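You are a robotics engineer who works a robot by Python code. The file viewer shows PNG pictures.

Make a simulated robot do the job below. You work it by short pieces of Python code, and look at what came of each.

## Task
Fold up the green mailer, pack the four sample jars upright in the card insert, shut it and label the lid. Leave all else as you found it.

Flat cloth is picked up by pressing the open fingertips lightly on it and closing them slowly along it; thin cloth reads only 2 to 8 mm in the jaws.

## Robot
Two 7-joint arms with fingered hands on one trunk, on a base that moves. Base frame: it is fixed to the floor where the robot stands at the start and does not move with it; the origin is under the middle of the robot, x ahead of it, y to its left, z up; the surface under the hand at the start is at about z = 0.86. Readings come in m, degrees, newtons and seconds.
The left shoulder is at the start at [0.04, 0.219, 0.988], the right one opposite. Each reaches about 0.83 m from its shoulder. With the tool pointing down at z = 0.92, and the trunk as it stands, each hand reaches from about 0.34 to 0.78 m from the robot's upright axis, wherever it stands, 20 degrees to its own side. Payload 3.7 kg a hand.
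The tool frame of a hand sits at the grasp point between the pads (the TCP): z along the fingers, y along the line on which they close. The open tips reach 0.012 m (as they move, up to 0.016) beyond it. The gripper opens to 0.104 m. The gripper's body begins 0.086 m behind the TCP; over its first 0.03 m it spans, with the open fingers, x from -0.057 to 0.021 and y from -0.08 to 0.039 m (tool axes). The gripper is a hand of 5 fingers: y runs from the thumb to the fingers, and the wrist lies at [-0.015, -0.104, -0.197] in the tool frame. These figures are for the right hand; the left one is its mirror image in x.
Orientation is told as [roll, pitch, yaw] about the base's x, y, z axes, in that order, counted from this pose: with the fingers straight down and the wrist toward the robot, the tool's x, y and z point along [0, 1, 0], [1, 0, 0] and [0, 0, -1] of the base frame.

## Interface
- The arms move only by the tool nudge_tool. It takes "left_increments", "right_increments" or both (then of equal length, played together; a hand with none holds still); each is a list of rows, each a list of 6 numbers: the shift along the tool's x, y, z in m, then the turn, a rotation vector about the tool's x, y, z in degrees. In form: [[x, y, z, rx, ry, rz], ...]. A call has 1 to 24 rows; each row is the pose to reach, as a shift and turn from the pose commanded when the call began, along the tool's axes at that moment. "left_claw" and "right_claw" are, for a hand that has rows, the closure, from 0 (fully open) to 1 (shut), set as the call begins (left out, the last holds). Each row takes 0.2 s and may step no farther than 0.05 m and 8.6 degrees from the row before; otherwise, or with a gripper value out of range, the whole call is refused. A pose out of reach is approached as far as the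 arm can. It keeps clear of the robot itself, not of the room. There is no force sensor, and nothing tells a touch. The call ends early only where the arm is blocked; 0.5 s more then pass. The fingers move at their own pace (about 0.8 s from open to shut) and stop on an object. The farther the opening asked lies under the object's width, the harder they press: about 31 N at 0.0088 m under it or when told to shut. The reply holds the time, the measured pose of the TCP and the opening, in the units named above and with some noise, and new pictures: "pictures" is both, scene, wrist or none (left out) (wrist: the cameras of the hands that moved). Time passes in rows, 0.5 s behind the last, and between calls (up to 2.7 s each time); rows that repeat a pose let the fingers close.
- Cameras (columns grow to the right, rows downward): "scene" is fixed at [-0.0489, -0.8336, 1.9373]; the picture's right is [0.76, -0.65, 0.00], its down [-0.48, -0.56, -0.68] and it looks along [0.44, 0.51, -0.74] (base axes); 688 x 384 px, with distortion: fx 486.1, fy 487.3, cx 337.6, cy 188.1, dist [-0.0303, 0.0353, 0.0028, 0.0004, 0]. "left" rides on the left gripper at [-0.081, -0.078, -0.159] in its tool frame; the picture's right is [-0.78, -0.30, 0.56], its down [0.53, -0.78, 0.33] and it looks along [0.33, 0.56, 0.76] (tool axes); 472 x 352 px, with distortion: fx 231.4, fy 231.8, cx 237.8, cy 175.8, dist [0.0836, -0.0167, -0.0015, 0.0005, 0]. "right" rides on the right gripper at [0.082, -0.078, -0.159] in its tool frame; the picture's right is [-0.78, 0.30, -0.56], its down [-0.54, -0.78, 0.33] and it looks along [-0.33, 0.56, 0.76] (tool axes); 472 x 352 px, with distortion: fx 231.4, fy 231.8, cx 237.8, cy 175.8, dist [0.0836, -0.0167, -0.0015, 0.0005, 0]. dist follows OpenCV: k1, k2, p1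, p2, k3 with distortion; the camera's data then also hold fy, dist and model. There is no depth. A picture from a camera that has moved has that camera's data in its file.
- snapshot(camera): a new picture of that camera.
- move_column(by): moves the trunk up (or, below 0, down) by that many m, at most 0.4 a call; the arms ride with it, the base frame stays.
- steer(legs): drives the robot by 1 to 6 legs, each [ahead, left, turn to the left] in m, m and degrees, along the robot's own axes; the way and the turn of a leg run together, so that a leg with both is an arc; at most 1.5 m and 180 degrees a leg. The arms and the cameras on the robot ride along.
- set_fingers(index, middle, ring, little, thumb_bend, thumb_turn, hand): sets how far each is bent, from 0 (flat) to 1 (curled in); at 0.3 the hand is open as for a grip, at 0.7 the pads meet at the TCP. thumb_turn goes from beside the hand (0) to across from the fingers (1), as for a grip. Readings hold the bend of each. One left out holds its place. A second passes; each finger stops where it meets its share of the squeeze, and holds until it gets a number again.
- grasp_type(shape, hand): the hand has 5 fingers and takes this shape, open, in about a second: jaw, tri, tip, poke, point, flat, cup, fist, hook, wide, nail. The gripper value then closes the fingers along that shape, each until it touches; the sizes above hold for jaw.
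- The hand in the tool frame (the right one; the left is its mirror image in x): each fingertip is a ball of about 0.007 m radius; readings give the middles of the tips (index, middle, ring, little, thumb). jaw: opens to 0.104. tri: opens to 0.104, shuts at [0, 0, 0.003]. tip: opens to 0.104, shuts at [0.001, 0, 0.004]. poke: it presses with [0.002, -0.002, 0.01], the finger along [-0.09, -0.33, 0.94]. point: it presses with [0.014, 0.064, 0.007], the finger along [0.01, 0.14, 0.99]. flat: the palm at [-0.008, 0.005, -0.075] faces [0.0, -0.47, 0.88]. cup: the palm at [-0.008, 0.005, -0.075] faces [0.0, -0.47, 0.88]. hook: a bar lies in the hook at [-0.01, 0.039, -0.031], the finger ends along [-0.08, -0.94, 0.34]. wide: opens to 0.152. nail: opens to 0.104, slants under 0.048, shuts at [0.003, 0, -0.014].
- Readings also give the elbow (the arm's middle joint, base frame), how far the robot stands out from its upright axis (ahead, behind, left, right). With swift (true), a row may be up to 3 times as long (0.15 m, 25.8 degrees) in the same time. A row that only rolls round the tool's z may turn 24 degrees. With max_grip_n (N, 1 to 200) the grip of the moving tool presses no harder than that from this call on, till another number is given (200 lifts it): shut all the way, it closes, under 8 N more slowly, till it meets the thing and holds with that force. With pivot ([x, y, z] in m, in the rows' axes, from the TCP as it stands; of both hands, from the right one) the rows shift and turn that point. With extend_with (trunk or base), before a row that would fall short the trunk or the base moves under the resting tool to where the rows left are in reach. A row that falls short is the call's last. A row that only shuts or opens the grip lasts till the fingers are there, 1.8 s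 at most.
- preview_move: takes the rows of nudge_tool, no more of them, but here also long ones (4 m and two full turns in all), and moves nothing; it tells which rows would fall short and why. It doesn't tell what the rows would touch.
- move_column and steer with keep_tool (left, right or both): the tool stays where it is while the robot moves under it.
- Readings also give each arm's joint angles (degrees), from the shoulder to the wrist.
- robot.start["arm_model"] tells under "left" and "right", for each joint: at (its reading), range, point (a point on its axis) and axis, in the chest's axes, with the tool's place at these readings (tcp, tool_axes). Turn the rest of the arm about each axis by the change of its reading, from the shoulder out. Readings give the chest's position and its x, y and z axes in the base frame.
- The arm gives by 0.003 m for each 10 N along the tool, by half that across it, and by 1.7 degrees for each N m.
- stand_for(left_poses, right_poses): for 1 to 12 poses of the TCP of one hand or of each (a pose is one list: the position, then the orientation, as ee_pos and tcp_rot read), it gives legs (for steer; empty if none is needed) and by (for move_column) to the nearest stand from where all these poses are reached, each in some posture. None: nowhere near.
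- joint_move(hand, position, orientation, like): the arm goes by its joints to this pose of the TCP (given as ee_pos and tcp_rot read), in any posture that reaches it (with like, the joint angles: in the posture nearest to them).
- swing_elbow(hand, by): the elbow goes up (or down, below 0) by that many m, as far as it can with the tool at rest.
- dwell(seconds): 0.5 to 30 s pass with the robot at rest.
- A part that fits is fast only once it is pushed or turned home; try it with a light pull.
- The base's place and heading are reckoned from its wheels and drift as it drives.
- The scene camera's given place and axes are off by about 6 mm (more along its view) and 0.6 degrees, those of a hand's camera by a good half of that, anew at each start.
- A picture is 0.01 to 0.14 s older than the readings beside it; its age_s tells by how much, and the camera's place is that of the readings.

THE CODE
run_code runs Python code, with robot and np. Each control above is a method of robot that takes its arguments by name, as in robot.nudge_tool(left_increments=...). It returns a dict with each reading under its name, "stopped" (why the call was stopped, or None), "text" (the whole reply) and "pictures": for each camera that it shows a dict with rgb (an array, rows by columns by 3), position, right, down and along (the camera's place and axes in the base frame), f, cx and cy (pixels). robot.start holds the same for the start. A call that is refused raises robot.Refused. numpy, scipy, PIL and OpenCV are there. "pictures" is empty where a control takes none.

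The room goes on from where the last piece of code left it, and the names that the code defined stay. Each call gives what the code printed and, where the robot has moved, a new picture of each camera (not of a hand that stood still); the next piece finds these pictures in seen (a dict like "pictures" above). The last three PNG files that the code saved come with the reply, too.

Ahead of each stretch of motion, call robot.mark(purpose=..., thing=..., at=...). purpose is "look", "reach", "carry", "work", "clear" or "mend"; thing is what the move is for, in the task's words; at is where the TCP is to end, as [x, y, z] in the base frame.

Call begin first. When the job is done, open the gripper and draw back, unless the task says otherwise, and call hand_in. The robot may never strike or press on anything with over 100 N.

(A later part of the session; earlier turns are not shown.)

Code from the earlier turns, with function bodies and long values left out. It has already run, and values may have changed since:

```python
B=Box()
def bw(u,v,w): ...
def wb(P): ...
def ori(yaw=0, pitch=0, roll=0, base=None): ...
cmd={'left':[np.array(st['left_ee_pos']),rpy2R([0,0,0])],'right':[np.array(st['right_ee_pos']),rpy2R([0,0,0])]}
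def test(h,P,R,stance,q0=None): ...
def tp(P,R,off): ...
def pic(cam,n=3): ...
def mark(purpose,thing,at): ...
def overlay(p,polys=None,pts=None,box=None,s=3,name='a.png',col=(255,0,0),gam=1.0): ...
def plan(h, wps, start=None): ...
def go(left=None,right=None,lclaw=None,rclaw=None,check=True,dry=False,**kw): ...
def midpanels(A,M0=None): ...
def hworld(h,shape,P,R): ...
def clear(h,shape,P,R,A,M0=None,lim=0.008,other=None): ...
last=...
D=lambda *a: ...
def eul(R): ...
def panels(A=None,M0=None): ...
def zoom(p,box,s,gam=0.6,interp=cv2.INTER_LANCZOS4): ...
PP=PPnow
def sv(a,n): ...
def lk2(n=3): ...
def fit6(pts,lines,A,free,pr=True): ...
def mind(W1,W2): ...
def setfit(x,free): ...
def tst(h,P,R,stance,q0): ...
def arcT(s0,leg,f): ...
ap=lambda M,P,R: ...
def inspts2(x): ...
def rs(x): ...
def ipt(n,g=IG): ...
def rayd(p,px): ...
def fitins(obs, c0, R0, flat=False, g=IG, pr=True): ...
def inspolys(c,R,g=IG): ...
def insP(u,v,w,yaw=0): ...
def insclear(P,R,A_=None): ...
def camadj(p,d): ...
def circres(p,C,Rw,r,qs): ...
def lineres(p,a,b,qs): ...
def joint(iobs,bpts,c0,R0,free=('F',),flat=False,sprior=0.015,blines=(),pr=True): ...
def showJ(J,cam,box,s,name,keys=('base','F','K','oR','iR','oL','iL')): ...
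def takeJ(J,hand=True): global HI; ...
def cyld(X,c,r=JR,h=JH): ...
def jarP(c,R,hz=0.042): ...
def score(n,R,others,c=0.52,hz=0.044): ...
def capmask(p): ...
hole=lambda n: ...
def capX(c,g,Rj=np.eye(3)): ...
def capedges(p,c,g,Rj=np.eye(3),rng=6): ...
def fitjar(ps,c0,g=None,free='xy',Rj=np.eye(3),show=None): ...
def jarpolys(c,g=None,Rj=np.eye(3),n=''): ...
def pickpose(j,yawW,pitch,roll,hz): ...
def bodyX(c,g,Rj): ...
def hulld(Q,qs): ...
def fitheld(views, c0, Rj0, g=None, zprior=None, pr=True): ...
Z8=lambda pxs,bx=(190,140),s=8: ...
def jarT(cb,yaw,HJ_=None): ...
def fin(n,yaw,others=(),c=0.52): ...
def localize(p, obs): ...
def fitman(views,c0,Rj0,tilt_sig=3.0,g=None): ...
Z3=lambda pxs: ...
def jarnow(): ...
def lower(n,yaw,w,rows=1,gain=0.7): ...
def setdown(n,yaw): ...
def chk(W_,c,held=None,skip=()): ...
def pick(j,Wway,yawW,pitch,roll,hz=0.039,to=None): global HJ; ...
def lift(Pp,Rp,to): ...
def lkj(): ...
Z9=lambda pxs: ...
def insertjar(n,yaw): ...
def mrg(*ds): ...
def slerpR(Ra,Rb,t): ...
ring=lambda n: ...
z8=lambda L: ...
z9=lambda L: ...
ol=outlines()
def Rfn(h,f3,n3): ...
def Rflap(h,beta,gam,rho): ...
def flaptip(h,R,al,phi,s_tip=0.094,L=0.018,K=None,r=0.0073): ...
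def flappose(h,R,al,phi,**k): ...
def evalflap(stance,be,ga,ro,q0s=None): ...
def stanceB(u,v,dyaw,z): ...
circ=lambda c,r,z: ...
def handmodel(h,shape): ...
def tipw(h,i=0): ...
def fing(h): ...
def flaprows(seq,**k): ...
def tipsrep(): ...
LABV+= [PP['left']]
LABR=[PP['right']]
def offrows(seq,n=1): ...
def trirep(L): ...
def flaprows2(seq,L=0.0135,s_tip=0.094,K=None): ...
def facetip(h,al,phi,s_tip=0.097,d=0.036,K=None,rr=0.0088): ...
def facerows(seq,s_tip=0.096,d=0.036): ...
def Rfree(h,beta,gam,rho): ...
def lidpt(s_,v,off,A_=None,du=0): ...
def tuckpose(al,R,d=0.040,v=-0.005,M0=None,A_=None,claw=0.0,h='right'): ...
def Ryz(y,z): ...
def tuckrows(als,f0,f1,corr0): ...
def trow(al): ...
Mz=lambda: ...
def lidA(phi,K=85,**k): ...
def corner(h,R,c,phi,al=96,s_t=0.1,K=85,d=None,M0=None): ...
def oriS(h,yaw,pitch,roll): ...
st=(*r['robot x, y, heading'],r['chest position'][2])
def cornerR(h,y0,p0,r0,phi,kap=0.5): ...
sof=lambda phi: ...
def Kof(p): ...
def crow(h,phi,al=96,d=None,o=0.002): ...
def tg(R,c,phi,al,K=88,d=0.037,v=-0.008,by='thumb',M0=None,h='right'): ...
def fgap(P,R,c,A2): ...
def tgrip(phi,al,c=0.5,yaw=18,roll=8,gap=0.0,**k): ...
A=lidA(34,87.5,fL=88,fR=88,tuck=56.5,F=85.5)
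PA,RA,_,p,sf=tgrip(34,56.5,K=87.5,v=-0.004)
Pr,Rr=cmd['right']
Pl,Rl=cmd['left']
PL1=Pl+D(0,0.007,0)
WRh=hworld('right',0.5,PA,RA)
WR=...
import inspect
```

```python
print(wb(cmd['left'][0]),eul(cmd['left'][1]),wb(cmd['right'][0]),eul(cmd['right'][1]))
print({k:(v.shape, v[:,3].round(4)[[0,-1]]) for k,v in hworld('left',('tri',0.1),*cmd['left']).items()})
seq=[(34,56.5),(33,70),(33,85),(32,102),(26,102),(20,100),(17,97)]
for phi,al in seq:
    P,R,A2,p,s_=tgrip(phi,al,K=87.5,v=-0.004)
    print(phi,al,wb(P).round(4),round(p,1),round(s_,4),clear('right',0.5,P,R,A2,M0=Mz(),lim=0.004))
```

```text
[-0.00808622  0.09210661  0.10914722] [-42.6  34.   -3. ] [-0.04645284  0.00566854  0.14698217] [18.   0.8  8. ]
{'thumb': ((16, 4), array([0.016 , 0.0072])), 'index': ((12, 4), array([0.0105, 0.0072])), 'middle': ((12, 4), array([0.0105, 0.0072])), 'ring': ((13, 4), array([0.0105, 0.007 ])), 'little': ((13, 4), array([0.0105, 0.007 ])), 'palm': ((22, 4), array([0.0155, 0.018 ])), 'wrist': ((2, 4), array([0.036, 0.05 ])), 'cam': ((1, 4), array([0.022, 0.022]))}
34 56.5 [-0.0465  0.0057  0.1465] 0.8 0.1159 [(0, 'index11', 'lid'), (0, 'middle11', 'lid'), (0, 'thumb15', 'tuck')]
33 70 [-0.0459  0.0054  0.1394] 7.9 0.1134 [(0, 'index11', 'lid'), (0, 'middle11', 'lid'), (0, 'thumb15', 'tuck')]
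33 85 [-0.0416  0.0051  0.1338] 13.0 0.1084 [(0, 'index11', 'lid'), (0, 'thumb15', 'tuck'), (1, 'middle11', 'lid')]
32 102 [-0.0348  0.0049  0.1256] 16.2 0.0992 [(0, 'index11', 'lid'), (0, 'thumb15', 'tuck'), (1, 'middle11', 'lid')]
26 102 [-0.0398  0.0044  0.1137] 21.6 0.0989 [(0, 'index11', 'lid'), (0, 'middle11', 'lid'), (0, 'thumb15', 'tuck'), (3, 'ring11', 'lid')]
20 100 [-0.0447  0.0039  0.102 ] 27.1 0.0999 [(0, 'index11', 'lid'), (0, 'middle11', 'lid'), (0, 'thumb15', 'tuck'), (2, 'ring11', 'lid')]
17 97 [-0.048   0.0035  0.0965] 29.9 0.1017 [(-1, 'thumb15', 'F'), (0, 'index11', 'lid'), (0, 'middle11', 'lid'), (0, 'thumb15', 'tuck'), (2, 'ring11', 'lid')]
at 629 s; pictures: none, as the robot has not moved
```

```python
SEQ=[tgrip(phi,al,K=87.5,v=-0.004) for phi,al in seq]
RW=[hworld('right',0.5,s[0],s[1]) for s in SEQ]
qL=np.array(last['left_joints'] if 'left_joints' in last else [0]*7) if False else None
print([k for k in last.keys()])
```

```text
['stopped', 'text', 'clock', 'left_ee_pos', 'left_tcp_rot', 'left_finger_gap', 'left_shape', 'left_bend', 'left_fingertips', 'left_joint angles', 'left_elbow', 'right_ee_pos', 'right_tcp_rot', 'right_finger_gap', 'right_shape', 'right_bend', 'right_fingertips', 'right_joint angles', 'right_elbow', "left joints allow a turn about the tool's z of", "right joints allow a turn about the tool's z of", 'trunk travel left (down, up)', 'robot x, y, heading', 'stands out', 'chest position', 'chest axes', 'pictures']
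at 629 s; pictures: none, as the robot has not moved
```

```python
qL=np.array(last['left_joint angles']); print(qL, st, last['left_shape'])
Kp=midpanels(A,Mz())['K']; print([wb(p).round(4) for p in Kp])
res=[]
for c in (0.1,0.3,0.55,0.7):
  for yaw in (-90,-75,-60,-50,-40):
    for pitch in (-10,0,15,30):
      for roll in (-20,-5,10):
        R=ori(yaw,pitch,roll); hm=handmodel('left',('tri',c))
        # place index tip behind K at given v,w
        for vt in (0.02,0.04,0.06):
            tip=bw(0.0708+0.0029+0.003+0.0072,vt,0.055)
            P=tip-R@hm['index'][-1,:3]
            for it in range(3):
                cl=clear('left',('tri',c),P,R,A,M0=Mz(),lim=0.02)
                k=[x for x in cl if x[2] in('K','lid') and not x[1].startswith('thumb')]
                if not k: break
                P=P-D(k[0][0]/1000,0,0)
            cl=clear('left',('tri',c),P,R,A,M0=Mz(),lim=0.006)
            bad=[x for x in cl if not (x[1][:5] in('index',) and x[2] in('K','lid'))]
            if bad: continue
            W=hworld('left',('tri',c),P,R); dd=min(mind(W,w) for w in RW)
            if dd<0.012: continue
            q,e,mg,el=test('left',P,R,st,qL)
            if e>0.002 or mg<4: continue
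            res.append((vt,c,yaw,pitch,roll,round(dd*1000),round(mg),int(np.abs(q-qL).max()),wb(P).round(3).tolist(),cl[:2]))
res.sort(key=lambda r:(r[0],r[7]))
print(len(res))
for vt in (0.02,0.04,0.06):
    for r in [r for r in res if r[0]==vt][:14]: print(r)
```

```text
[ 51.8  46.8 -47.8 109.6  62.3 -37.8   9.6] (0.1169, 0.3792, -32.7, 1.1177) tri
[array([ 0.0708, -0.1037,  0.0013]), array([0.0708, 0.1037, 0.0013]), array([0.0738, 0.1037, 0.0699]), array([ 0.0738, -0.1037,  0.0699])]
108
(0.02, 0.1, -75, 0, 10, 50, 42, 56, [0.077, 0.073, 0.061], [(0, 'index8', 'K'), (0, 'index8', 'lid')])
(0.02, 0.1, -75, -10, 10, 47, 37, 59, [0.076, 0.071, 0.07], [(0, 'index8', 'K'), (0, 'index8', 'lid')])
(0.02, 0.1, -75, 15, -5, 71, 35, 72, [0.075, 0.073, 0.046], [(0, 'index8', 'K'), (0, 'index8', 'lid')])
(0.02, 0.1, -75, 0, -5, 67, 27, 80, [0.074, 0.074, 0.06], [(0, 'index8', 'lid'), (0, 'index9', 'K')])
(0.02, 0.1, -90, -10, 10, 52, 28, 81, [0.091, 0.072, 0.07], [(0, 'index8', 'K'), (0, 'index8', 'lid')])
(0.02, 0.3, -90, -10, 10, 49, 27, 81, [0.091, 0.061, 0.069], [(0, 'index8', 'K'), (0, 'index8', 'lid')])
(0.02, 0.55, -90, -10, 10, 45, 25, 82, [0.091, 0.048, 0.067], [(0, 'index7', 'K'), (0, 'index7', 'lid')])
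(0.02, 0.1, -90, 0, 10, 57, 32, 83, [0.091, 0.074, 0.061], [(0, 'index8', 'K'), (0, 'index8', 'lid')])
(0.02, 0.7, -90, -10, 10, 44, 22, 85, [0.092, 0.04, 0.066], [(0, 'index7', 'K'), (0, 'index7', 'lid')])
(0.02, 0.1, -90, 15, 10, 65, 32, 91, [0.091, 0.073, 0.047], [(0, 'index8', 'K'), (0, 'index8', 'lid')])
(0.04, 0.1, -60, 15, 10, 54, 55, 36, [0.066, 0.089, 0.047], [(0, 'index7', 'K'), (0, 'index7', 'lid')])
(0.04, 0.1, -60, 0, 10, 50, 49, 38, [0.063, 0.089, 0.061], [(0, 'index8', 'K'), (0, 'index8', 'lid')])
(0.04, 0.1, -50, 0, -5, 64, 47, 43, [0.052, 0.085, 0.06], [(0, 'index8', 'K'), (0, 'index8', 'lid')])
(0.04, 0.1, -60, -10, 10, 45, 42, 46, [0.062, 0.087, 0.07], [(0, 'index8', 'K'), (0, 'index8', 'lid')])
(0.04, 0.1, -60, 15, -5, 72, 49, 46, [0.063, 0.089, 0.046], [(0, 'index8', 'K'), (0, 'index8', 'lid')])
(0.04, 0.1, -60, 0, -5, 69, 43, 53, [0.061, 0.09, 0.06], [(0, 'index8', 'lid'), (0, 'index9', 'K')])
(0.04, 0.1, -50, -10, -5, 40, 39, 54, [0.053, 0.084, 0.069], [(0, 'index11', 'K'), (2, 'index8', 'lid')])
(0.04, 0.1, -75, -10, 10, 54, 39, 57, [0.076, 0.091, 0.07], [(0, 'index8', 'K'), (0, 'index8', 'lid')])
(0.04, 0.3, -75, 0, 10, 55, 43, 57, [0.079, 0.083, 0.062], [(0, 'index8', 'K'), (0, 'index8', 'lid')])
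(0.04, 0.1, -75, 0, 10, 58, 44, 58, [0.077, 0.093, 0.061], [(0, 'index8', 'K'), (0, 'index8', 'lid')])
(0.04, 0.3, -75, -10, 10, 53, 37, 59, [0.079, 0.081, 0.069], [(0, 'index8', 'K'), (0, 'index8', 'lid')])
(0.04, 0.1, -60, -10, -5, 57, 36, 64, [0.061, 0.088, 0.069], [(0, 'index11', 'K'), (1, 'index8', 'lid')])
(0.04, 0.3, -75, 15, 10, 61, 47, 64, [0.079, 0.083, 0.05], [(0, 'index8', 'K'), (0, 'index8', 'lid')])
(0.04, 0.1, -75, 15, 10, 66, 48, 65, [0.078, 0.093, 0.047], [(0, 'index7', 'K'), (0, 'index7', 'lid')])
(0.06, 0.1, -50, 15, 10, 61, 57, 22, [0.058, 0.104, 0.047], [(0, 'index7', 'K'), (0, 'index7', 'lid')])
(0.06, 0.3, -50, 15, 10, 58, 57, 23, [0.063, 0.096, 0.05], [(0, 'index8', 'K'), (0, 'index8', 'lid')])
(0.06, 0.1, -50, 0, 10, 56, 49, 30, [0.054, 0.104, 0.061], [(0, 'index8', 'K'), (0, 'index8', 'lid')])
(0.06, 0.3, -50, 0, 10, 54, 49, 32, [0.06, 0.096, 0.062], [(0, 'index8', 'K'), (0, 'index8', 'lid')])
(0.06, 0.1, -50, 15, -5, 79, 56, 34, [0.056, 0.105, 0.046], [(0, 'index8', 'K'), (0, 'index8', 'lid')])
(0.06, 0.1, -40, 0, -5, 63, 48, 34, [0.045, 0.099, 0.06], [(0, 'index8', 'K'), (0, 'index8', 'lid')])
(0.06, 0.3, -50, 15, -5, 76, 54, 35, [0.06, 0.097, 0.049], [(0, 'index8', 'K'), (0, 'index8', 'lid')])
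(0.06, 0.1, -60, 0, 10, 62, 50, 37, [0.063, 0.109, 0.061], [(0, 'index8', 'K'), (0, 'index8', 'lid')])
(0.06, 0.1, -60, 15, 10, 68, 57, 38, [0.066, 0.109, 0.047], [(0, 'index7', 'K'), (0, 'index7', 'lid')])
(0.06, 0.3, -60, 15, 10, 64, 55, 38, [0.07, 0.1, 0.05], [(0, 'index8', 'K'), (0, 'index8', 'lid')])
(0.06, 0.1, -50, -10, 10, 40, 41, 39, [0.054, 0.103, 0.07], [(0, 'index8', 'K'), (0, 'index8', 'lid')])
(0.06, 0.3, -60, 0, 10, 60, 49, 39, [0.068, 0.1, 0.062], [(0, 'index8', 'K'), (0, 'index8', 'lid')])
(0.06, 0.1, -50, 0, -5, 75, 46, 42, [0.052, 0.105, 0.06], [(0, 'index8', 'K'), (0, 'index8', 'lid')])
(0.06, 0.3, -50, -10, 10, 31, 42, 42, [0.059, 0.095, 0.069], [(0, 'index8', 'K'), (0, 'index8', 'lid')])
at 629 s; pictures: none, as the robot has not moved
```

```python
Rb=ori(-60,0,10); Pb=bw(0.0635,0.089,0.060)
W=hworld('left',('tri',0.1),Pb,Rb)
print([wb(p[:3]).round(3).tolist() for p in W['index'][6:]], wb(W['thumb'][-1,:3]).round(3), wb(W['middle'][-1,:3]).round(3), [ (k,(wb(v[:,:3][v[:,2].argmin()])).round(3)) for k,v in W.items()])
print(clear('left',('tri',0.1),Pb,Rb,A,M0=Mz(),lim=0.012))
wp=[(bw(0.012,0.099,0.116),ori(-47,27,0),2),(bw(0.050,0.098,0.104),ori(-54,14,5),2),(bw(0.070,0.092,0.080),ori(-58,5,8),2),(bw(0.070,0.090,0.064),ori(-60,1,10),1),(Pb,Rb,2)]
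L_=plan('left',wp)
for i,(P,R) in enumerate(L_):
    cc=max(0.1,0.55-0.25*i)
    print(i,wb(P).round(3),clear('left',('tri',0.55 if i<2 else 0.3),P,R,A,M0=Mz(),lim=0.007)[:3],'|',clear('left',('tri',0.1),P,R,A,M0=Mz(),lim=0.007)[:3],round(mind(hworld('left',('tri',0.1),P,R),RW[0])*1000))
go(left=wp,dry=True);
```

```text
[[0.081, 0.039, 0.081], [0.082, 0.039, 0.075], [0.084, 0.039, 0.069], [0.084, 0.039, 0.064], [0.085, 0.04, 0.059], [0.086, 0.04, 0.054]] [0.037 0.137 0.056] [0.101 0.048 0.056] [('thumb', array([0.037, 0.137, 0.056])), ('index', array([0.086, 0.04 , 0.054])), ('middle', array([0.101, 0.048, 0.056])), ('ring', array([0.09 , 0.086, 0.095])), ('little', array([0.097, 0.097, 0.108])), ('palm', array([0.061, 0.054, 0.134])), ('wrist', array([0.022, 0.14 , 0.205])), ('cam', array([-0.078,  0.106,  0.211]))]
[(0, 'index7', 'K'), (0, 'index7', 'lid'), (9, 'thumb5', 'fL'), (9, 'thumb5', 'lid')]
0 [0.002 0.096 0.113] [(4, 'index11', 'lid'), (6, 'thumb15', 'fL')] | [] 41
1 [0.012 0.099 0.116] [] | [] 47
2 [0.031 0.099 0.11 ] [] | [] 54
3 [0.05  0.098 0.104] [] | [] 57
4 [0.06  0.095 0.092] [] | [] 59
5 [0.07  0.092 0.08 ] [] | [] 63
6 [0.07  0.09  0.064] [(3, 'index8', 'K'), (3, 'index8', 'lid')] | [] 61
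7 [0.067 0.09  0.062] [(0, 'index8', 'K'), (0, 'index8', 'lid')] | [(4, 'index8', 'K'), (4, 'index8', 'lid')] 58
8 [0.064 0.089 0.06 ] [(-4, 'index8', 'K'), (-4, 'index8', 'lid')] | [(0, 'index7', 'K'), (0, 'index7', 'lid')] 56
9 rows every row is in reach
left fingertips at the last pose, as now bent (base frame): [[0.676, 0.084, 0.915], [0.694, 0.083, 0.919], [0.701, 0.12, 0.979], [0.71, 0.12, 0.988], [0.688, 0.145, 0.918]]
at 629 s; pictures: scene
```

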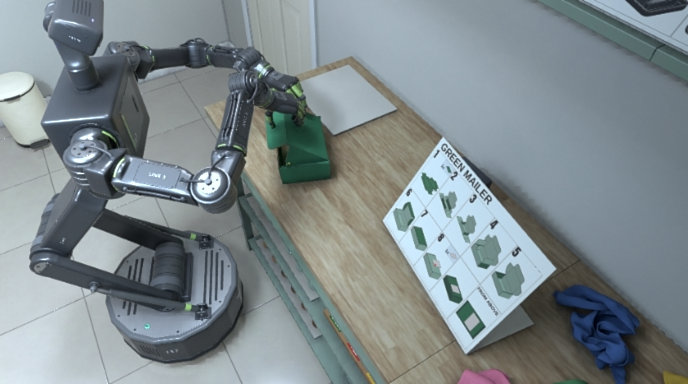

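```python
wp[-1]=(Pb+D(0.001,0,0),Rb,2)
mark('reach','back wall of the mailer (steady it)',wp[-1][0])
go(left=wp,lclaw=0.1)
lk2(3)
```

```text
left tcp [0.6888 0.1141 0.9204] box [0.0648 0.0908 0.0593] err mm [ 0.3  1.8 -0.7] deg [-0.1 -0.3  0.2] gap 0.0952 bend [0.35, 0.34, 0.95, 0.96, 0.34, 0.98] q [ 75  26 -63  73  74 -66 -22]
at 631 s; pictures: scene, left, a.png, b.png, c.png
```

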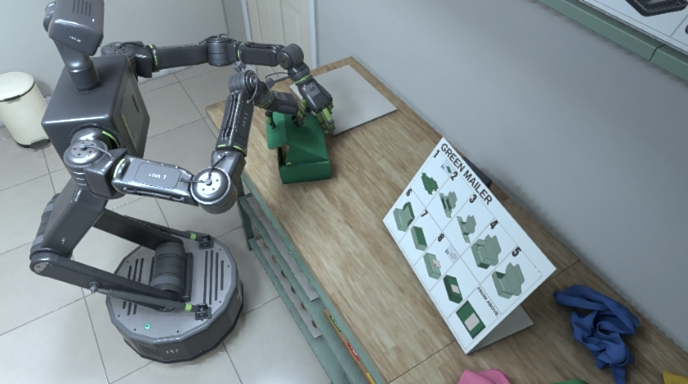

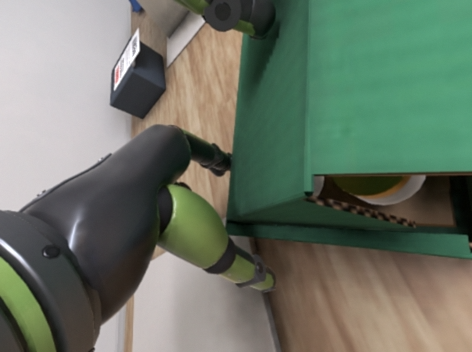

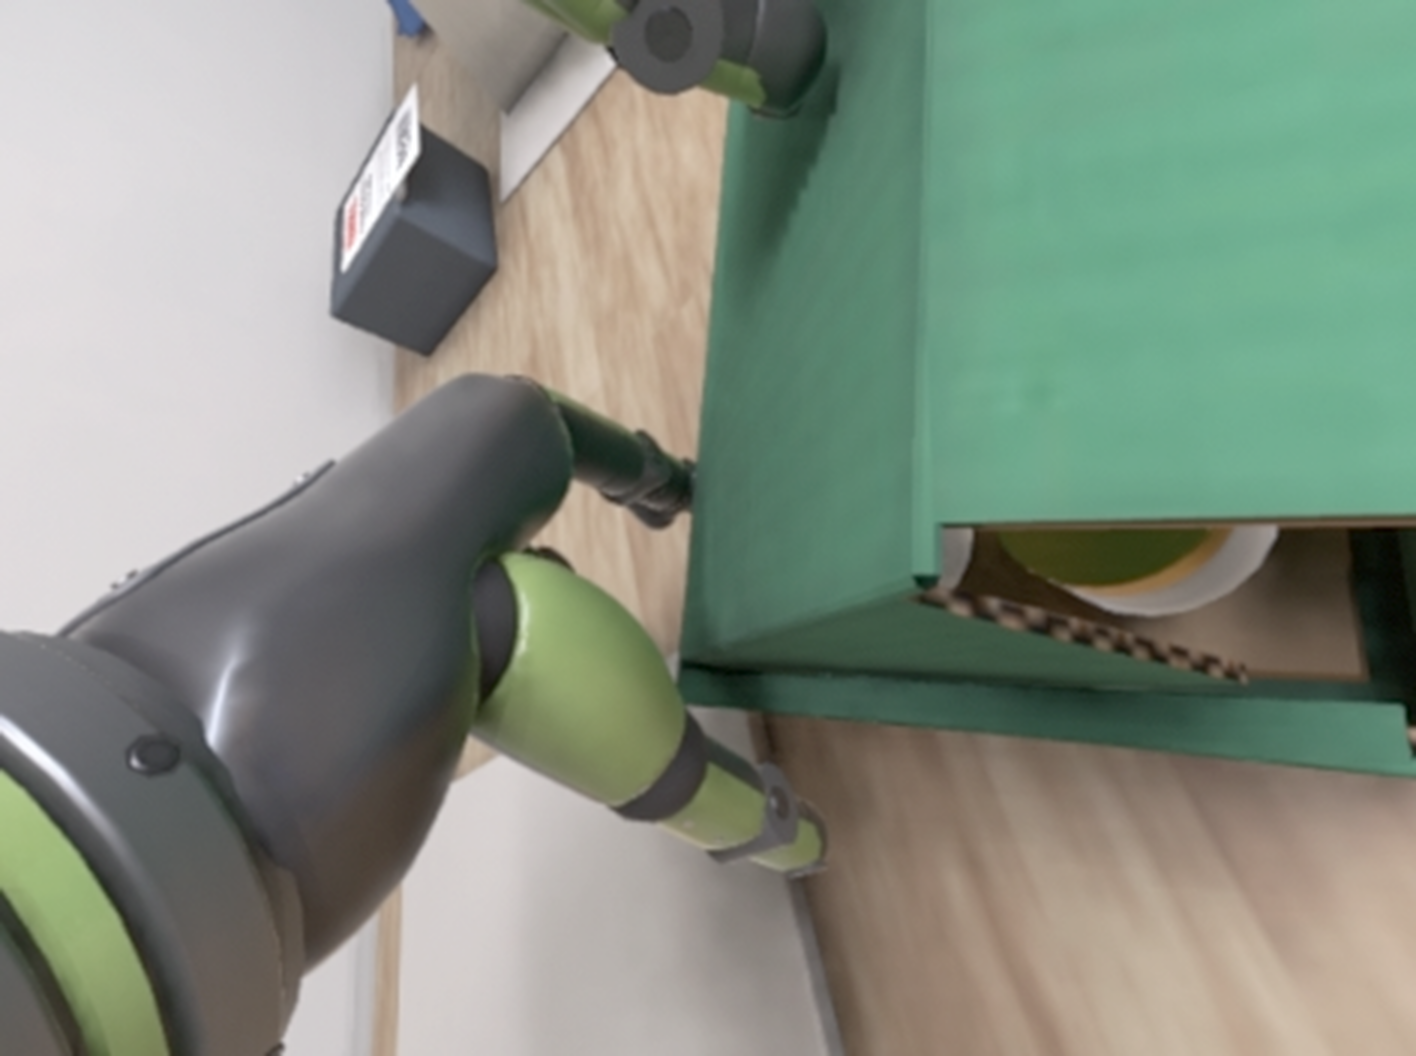

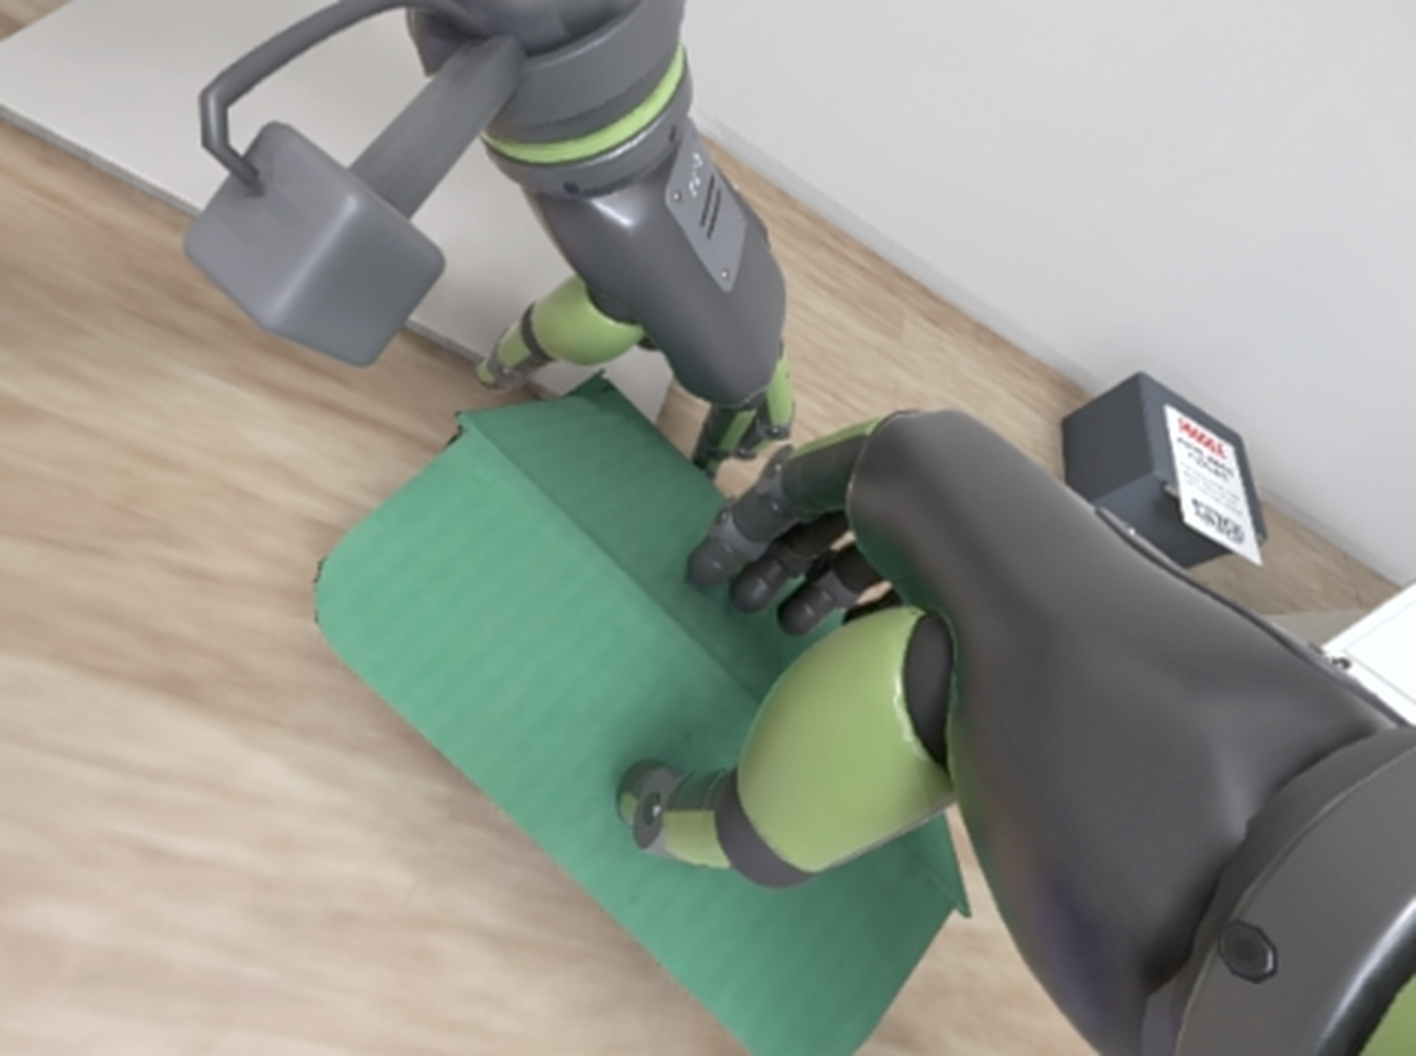

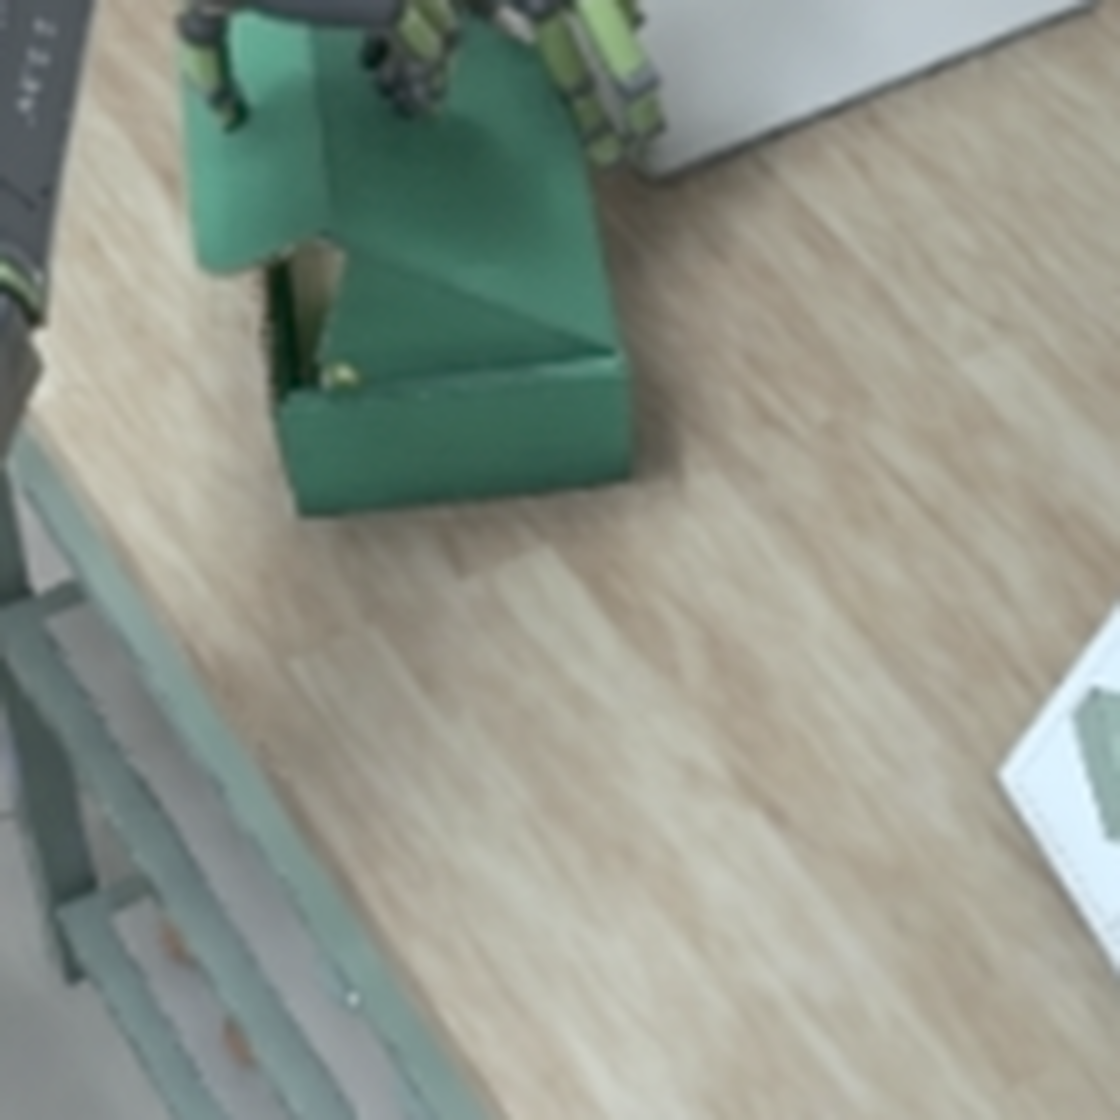

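```python
LABV.append(PP['left']); LABR.append(PP['right'])
seq1=[(33.7,63),(33.4,70),(33.1,77),(32.8,83),(32.4,89),(32,94),(31.5,98),(31,101),(30.5,102)]
wp=[]
for phi,al in seq1:
    P,R,A2,p,s_=tgrip(phi,al,K=87.5,v=-0.004,gap=0.0003)
    wp.append((P,R,1))
print([round(mind(hworld('left',('tri',0.1),*cmd['left']),hworld('right',0.5,P,R))*1000) for P,R,_ in wp])
mark('work','tuck flap of the lid (fold it under)',wp[-1][0])
go(right=wp)
A=dict(A2)
lk2(3)
```

```text
[57, 57, 57, 56, 55, 54, 53, 53, 53]
right tcp [0.5572 0.0954 0.9858] box [-0.0358  0.0039  0.1247] err mm [ 0.5 -0.8  1.8] deg [-0.1  0.3  0.3] gap 0.0528 bend [0.51, 0.5, 0.5, 0.5, 0.49, 1.0] q [ 78  31 -73 114  40 -71  66]
at 634 s; pictures: scene, right, a.png, b.png, c.png
```

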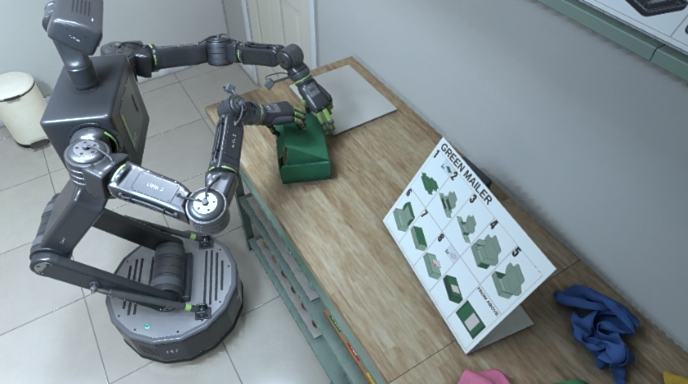

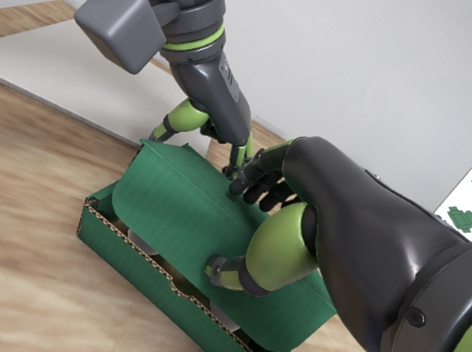

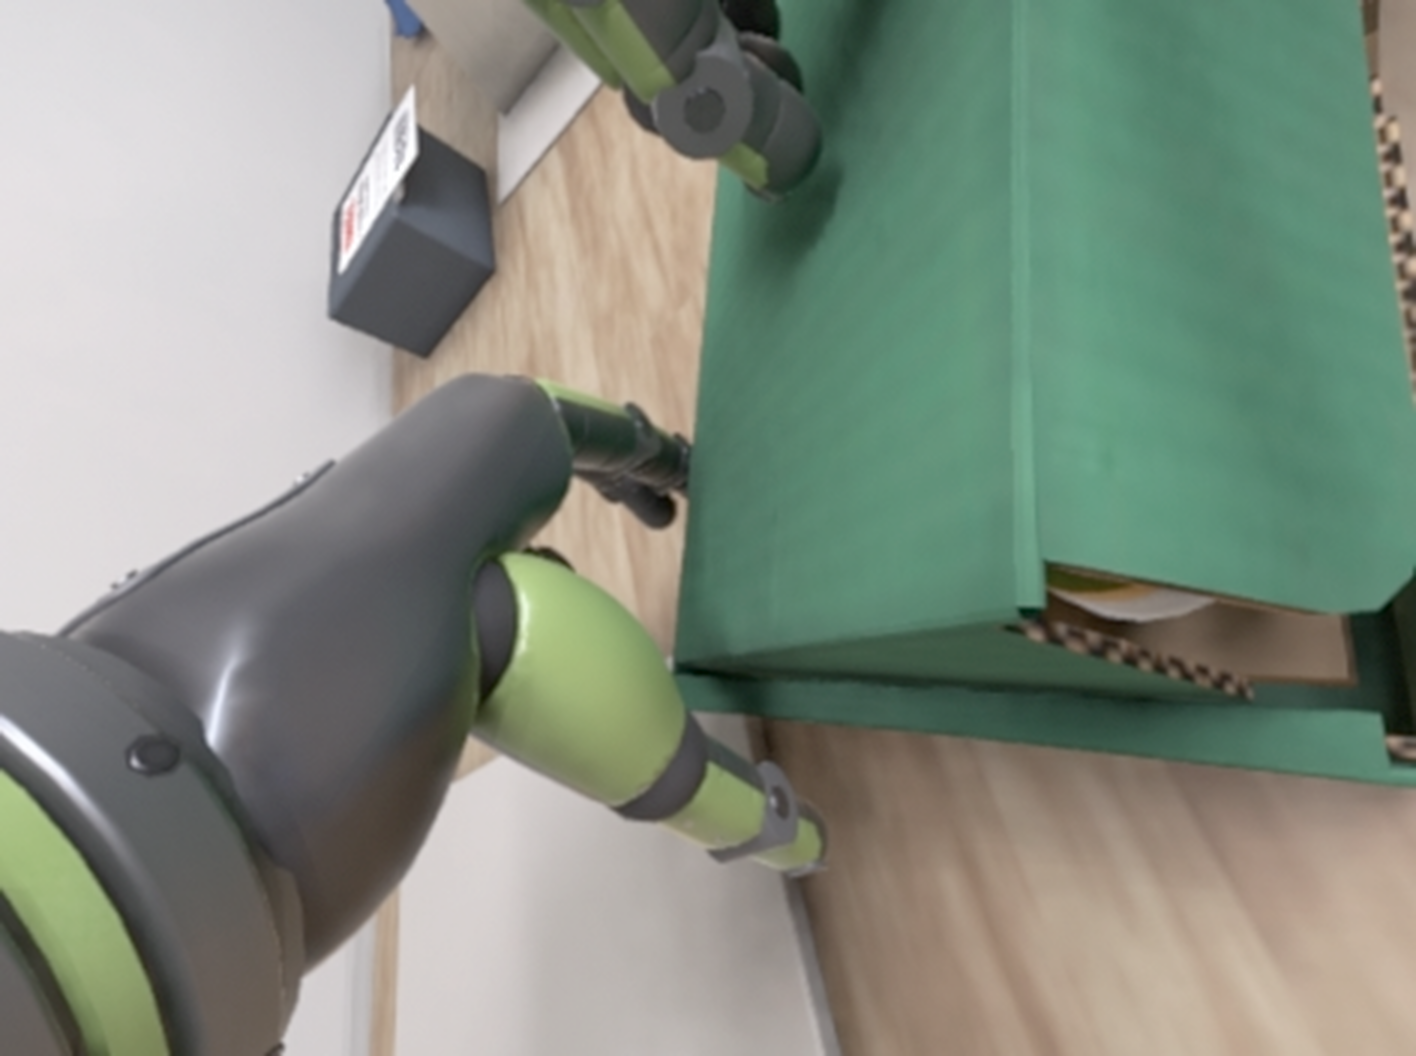

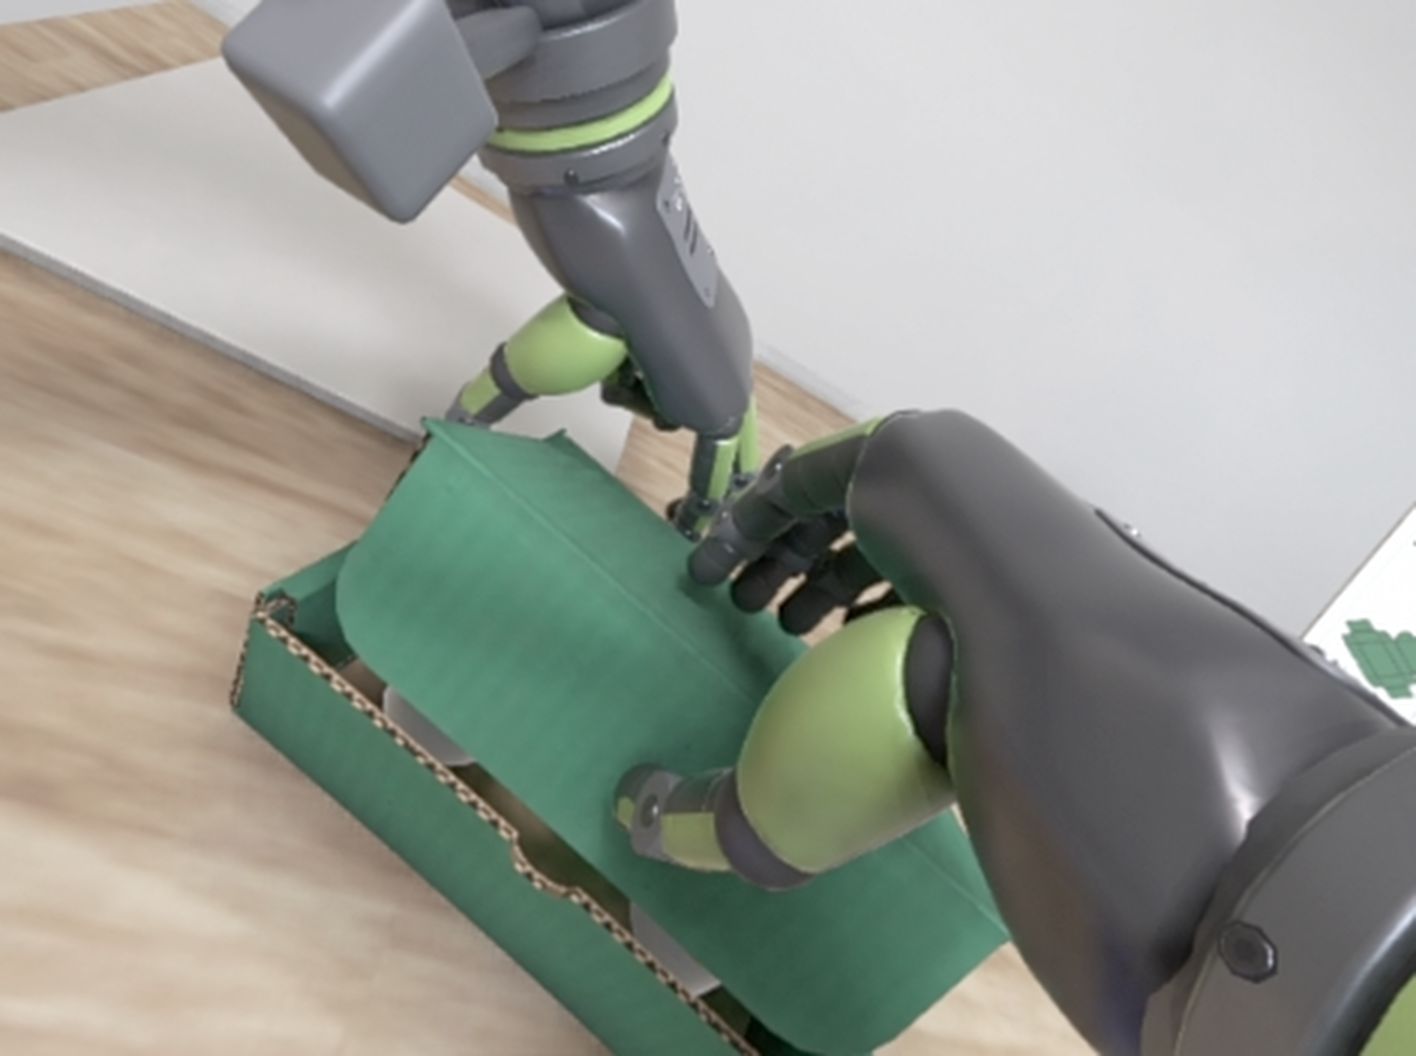

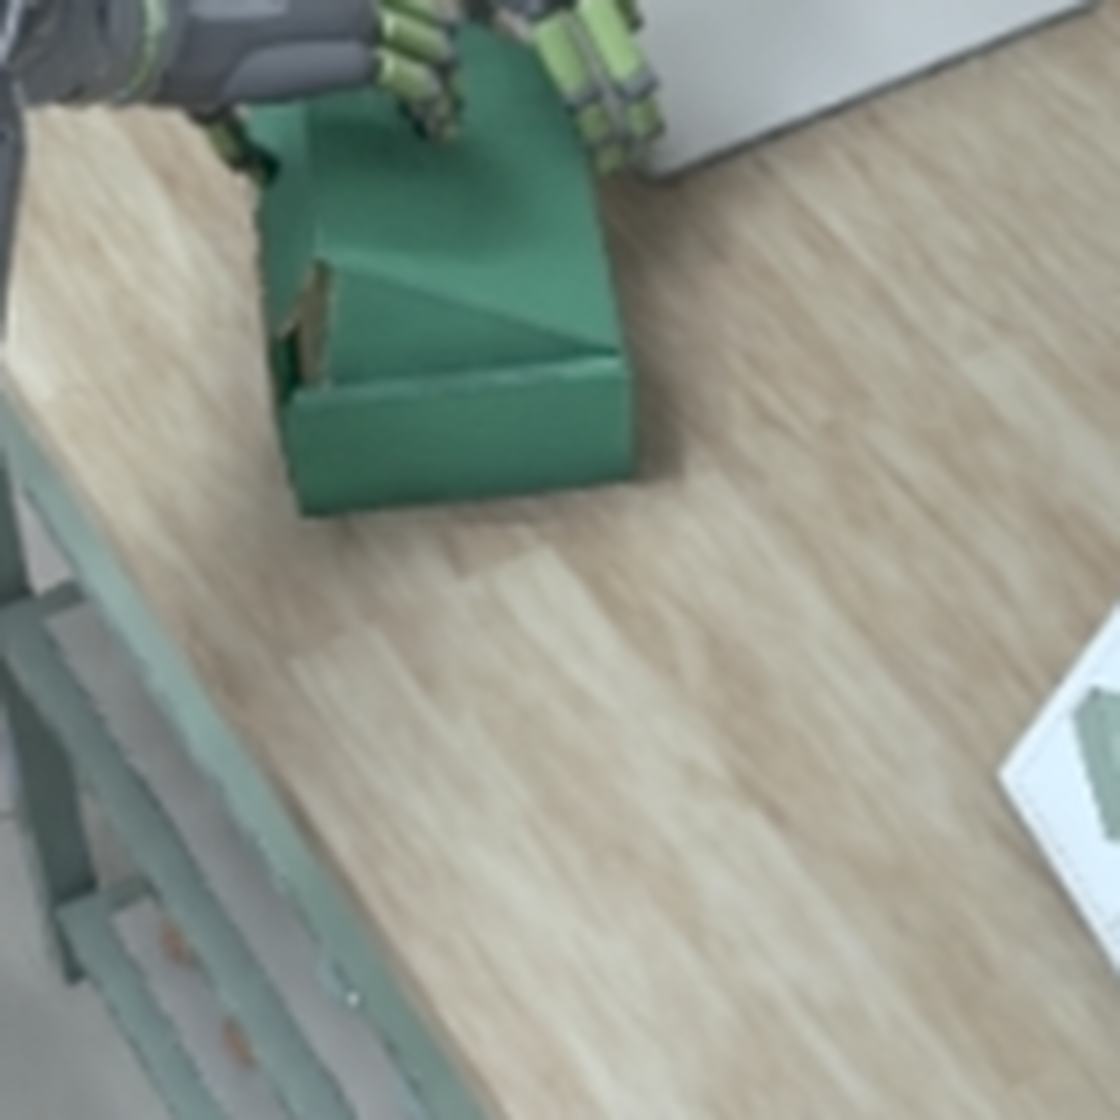

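```python
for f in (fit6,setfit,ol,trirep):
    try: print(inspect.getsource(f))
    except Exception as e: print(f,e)
pn=panels(A,Mz())
sel={k:pn[k] for k in ('lid','tuck','F','sL','fL')}
overlay(PP['left'],sel,s=3,name='a.png'); overlay(PP['right'],sel,s=3,name='b.png')
overlay(PP['scene'],{k:pn[k] for k in ('lid','tuck','F','oR','fR')},box=(260,110,350,195),s=12,name='c.png',gam=0.6)
```

```text
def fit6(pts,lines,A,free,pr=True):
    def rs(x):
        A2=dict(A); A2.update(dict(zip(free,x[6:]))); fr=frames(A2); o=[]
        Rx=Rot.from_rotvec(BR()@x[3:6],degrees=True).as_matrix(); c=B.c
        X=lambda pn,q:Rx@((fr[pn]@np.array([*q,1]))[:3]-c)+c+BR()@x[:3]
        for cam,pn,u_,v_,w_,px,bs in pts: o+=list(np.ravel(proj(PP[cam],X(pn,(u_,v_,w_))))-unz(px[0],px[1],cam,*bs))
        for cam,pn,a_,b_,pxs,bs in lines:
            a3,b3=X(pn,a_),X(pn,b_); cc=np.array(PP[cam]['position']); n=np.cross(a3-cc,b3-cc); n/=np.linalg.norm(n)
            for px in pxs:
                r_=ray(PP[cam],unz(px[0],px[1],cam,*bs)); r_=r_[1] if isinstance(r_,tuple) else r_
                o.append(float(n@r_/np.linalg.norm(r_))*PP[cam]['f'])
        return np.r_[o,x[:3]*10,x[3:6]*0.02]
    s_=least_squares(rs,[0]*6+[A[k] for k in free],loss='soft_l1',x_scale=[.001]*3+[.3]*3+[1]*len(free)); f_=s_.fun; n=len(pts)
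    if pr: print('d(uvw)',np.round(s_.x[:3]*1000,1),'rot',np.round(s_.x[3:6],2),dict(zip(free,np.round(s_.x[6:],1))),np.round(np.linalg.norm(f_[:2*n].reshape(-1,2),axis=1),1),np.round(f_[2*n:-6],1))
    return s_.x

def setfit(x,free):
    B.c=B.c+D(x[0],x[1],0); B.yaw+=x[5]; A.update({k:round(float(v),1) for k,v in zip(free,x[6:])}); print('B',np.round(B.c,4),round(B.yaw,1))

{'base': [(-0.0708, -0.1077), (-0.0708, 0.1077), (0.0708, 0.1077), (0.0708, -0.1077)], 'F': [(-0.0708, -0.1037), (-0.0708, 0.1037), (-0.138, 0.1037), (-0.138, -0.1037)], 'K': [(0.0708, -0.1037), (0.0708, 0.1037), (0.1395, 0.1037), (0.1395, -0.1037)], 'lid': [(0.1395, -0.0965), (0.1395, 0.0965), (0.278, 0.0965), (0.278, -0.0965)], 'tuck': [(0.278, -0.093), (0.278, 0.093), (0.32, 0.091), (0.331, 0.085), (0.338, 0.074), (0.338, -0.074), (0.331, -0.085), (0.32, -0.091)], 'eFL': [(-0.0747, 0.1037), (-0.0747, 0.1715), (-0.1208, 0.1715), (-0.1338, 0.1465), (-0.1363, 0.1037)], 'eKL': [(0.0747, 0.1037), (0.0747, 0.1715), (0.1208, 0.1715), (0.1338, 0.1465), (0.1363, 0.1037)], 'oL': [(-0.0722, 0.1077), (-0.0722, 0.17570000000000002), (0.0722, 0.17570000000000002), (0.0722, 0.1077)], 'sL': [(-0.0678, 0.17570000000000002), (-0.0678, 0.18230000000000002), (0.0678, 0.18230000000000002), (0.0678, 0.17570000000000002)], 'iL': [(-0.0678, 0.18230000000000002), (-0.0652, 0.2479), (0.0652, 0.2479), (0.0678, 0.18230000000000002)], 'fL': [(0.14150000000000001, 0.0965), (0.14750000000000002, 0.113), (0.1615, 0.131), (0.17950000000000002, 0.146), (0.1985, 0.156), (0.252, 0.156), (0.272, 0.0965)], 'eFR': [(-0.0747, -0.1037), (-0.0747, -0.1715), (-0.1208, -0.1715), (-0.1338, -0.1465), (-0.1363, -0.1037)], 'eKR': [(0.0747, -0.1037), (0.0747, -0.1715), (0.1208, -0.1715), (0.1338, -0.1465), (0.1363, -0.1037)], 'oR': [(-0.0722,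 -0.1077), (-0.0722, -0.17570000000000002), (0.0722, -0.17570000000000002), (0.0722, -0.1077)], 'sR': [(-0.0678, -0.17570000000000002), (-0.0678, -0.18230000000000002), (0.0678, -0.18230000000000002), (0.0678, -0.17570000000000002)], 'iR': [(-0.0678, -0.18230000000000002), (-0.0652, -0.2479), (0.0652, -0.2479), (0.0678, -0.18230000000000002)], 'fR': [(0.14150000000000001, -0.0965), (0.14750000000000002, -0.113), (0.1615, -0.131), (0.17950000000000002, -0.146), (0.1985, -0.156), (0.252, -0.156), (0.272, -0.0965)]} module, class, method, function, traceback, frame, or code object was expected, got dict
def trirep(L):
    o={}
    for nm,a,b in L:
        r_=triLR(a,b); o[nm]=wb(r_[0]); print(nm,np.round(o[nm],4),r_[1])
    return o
at 634 s; pictures: a.png, b.png, c.png
```

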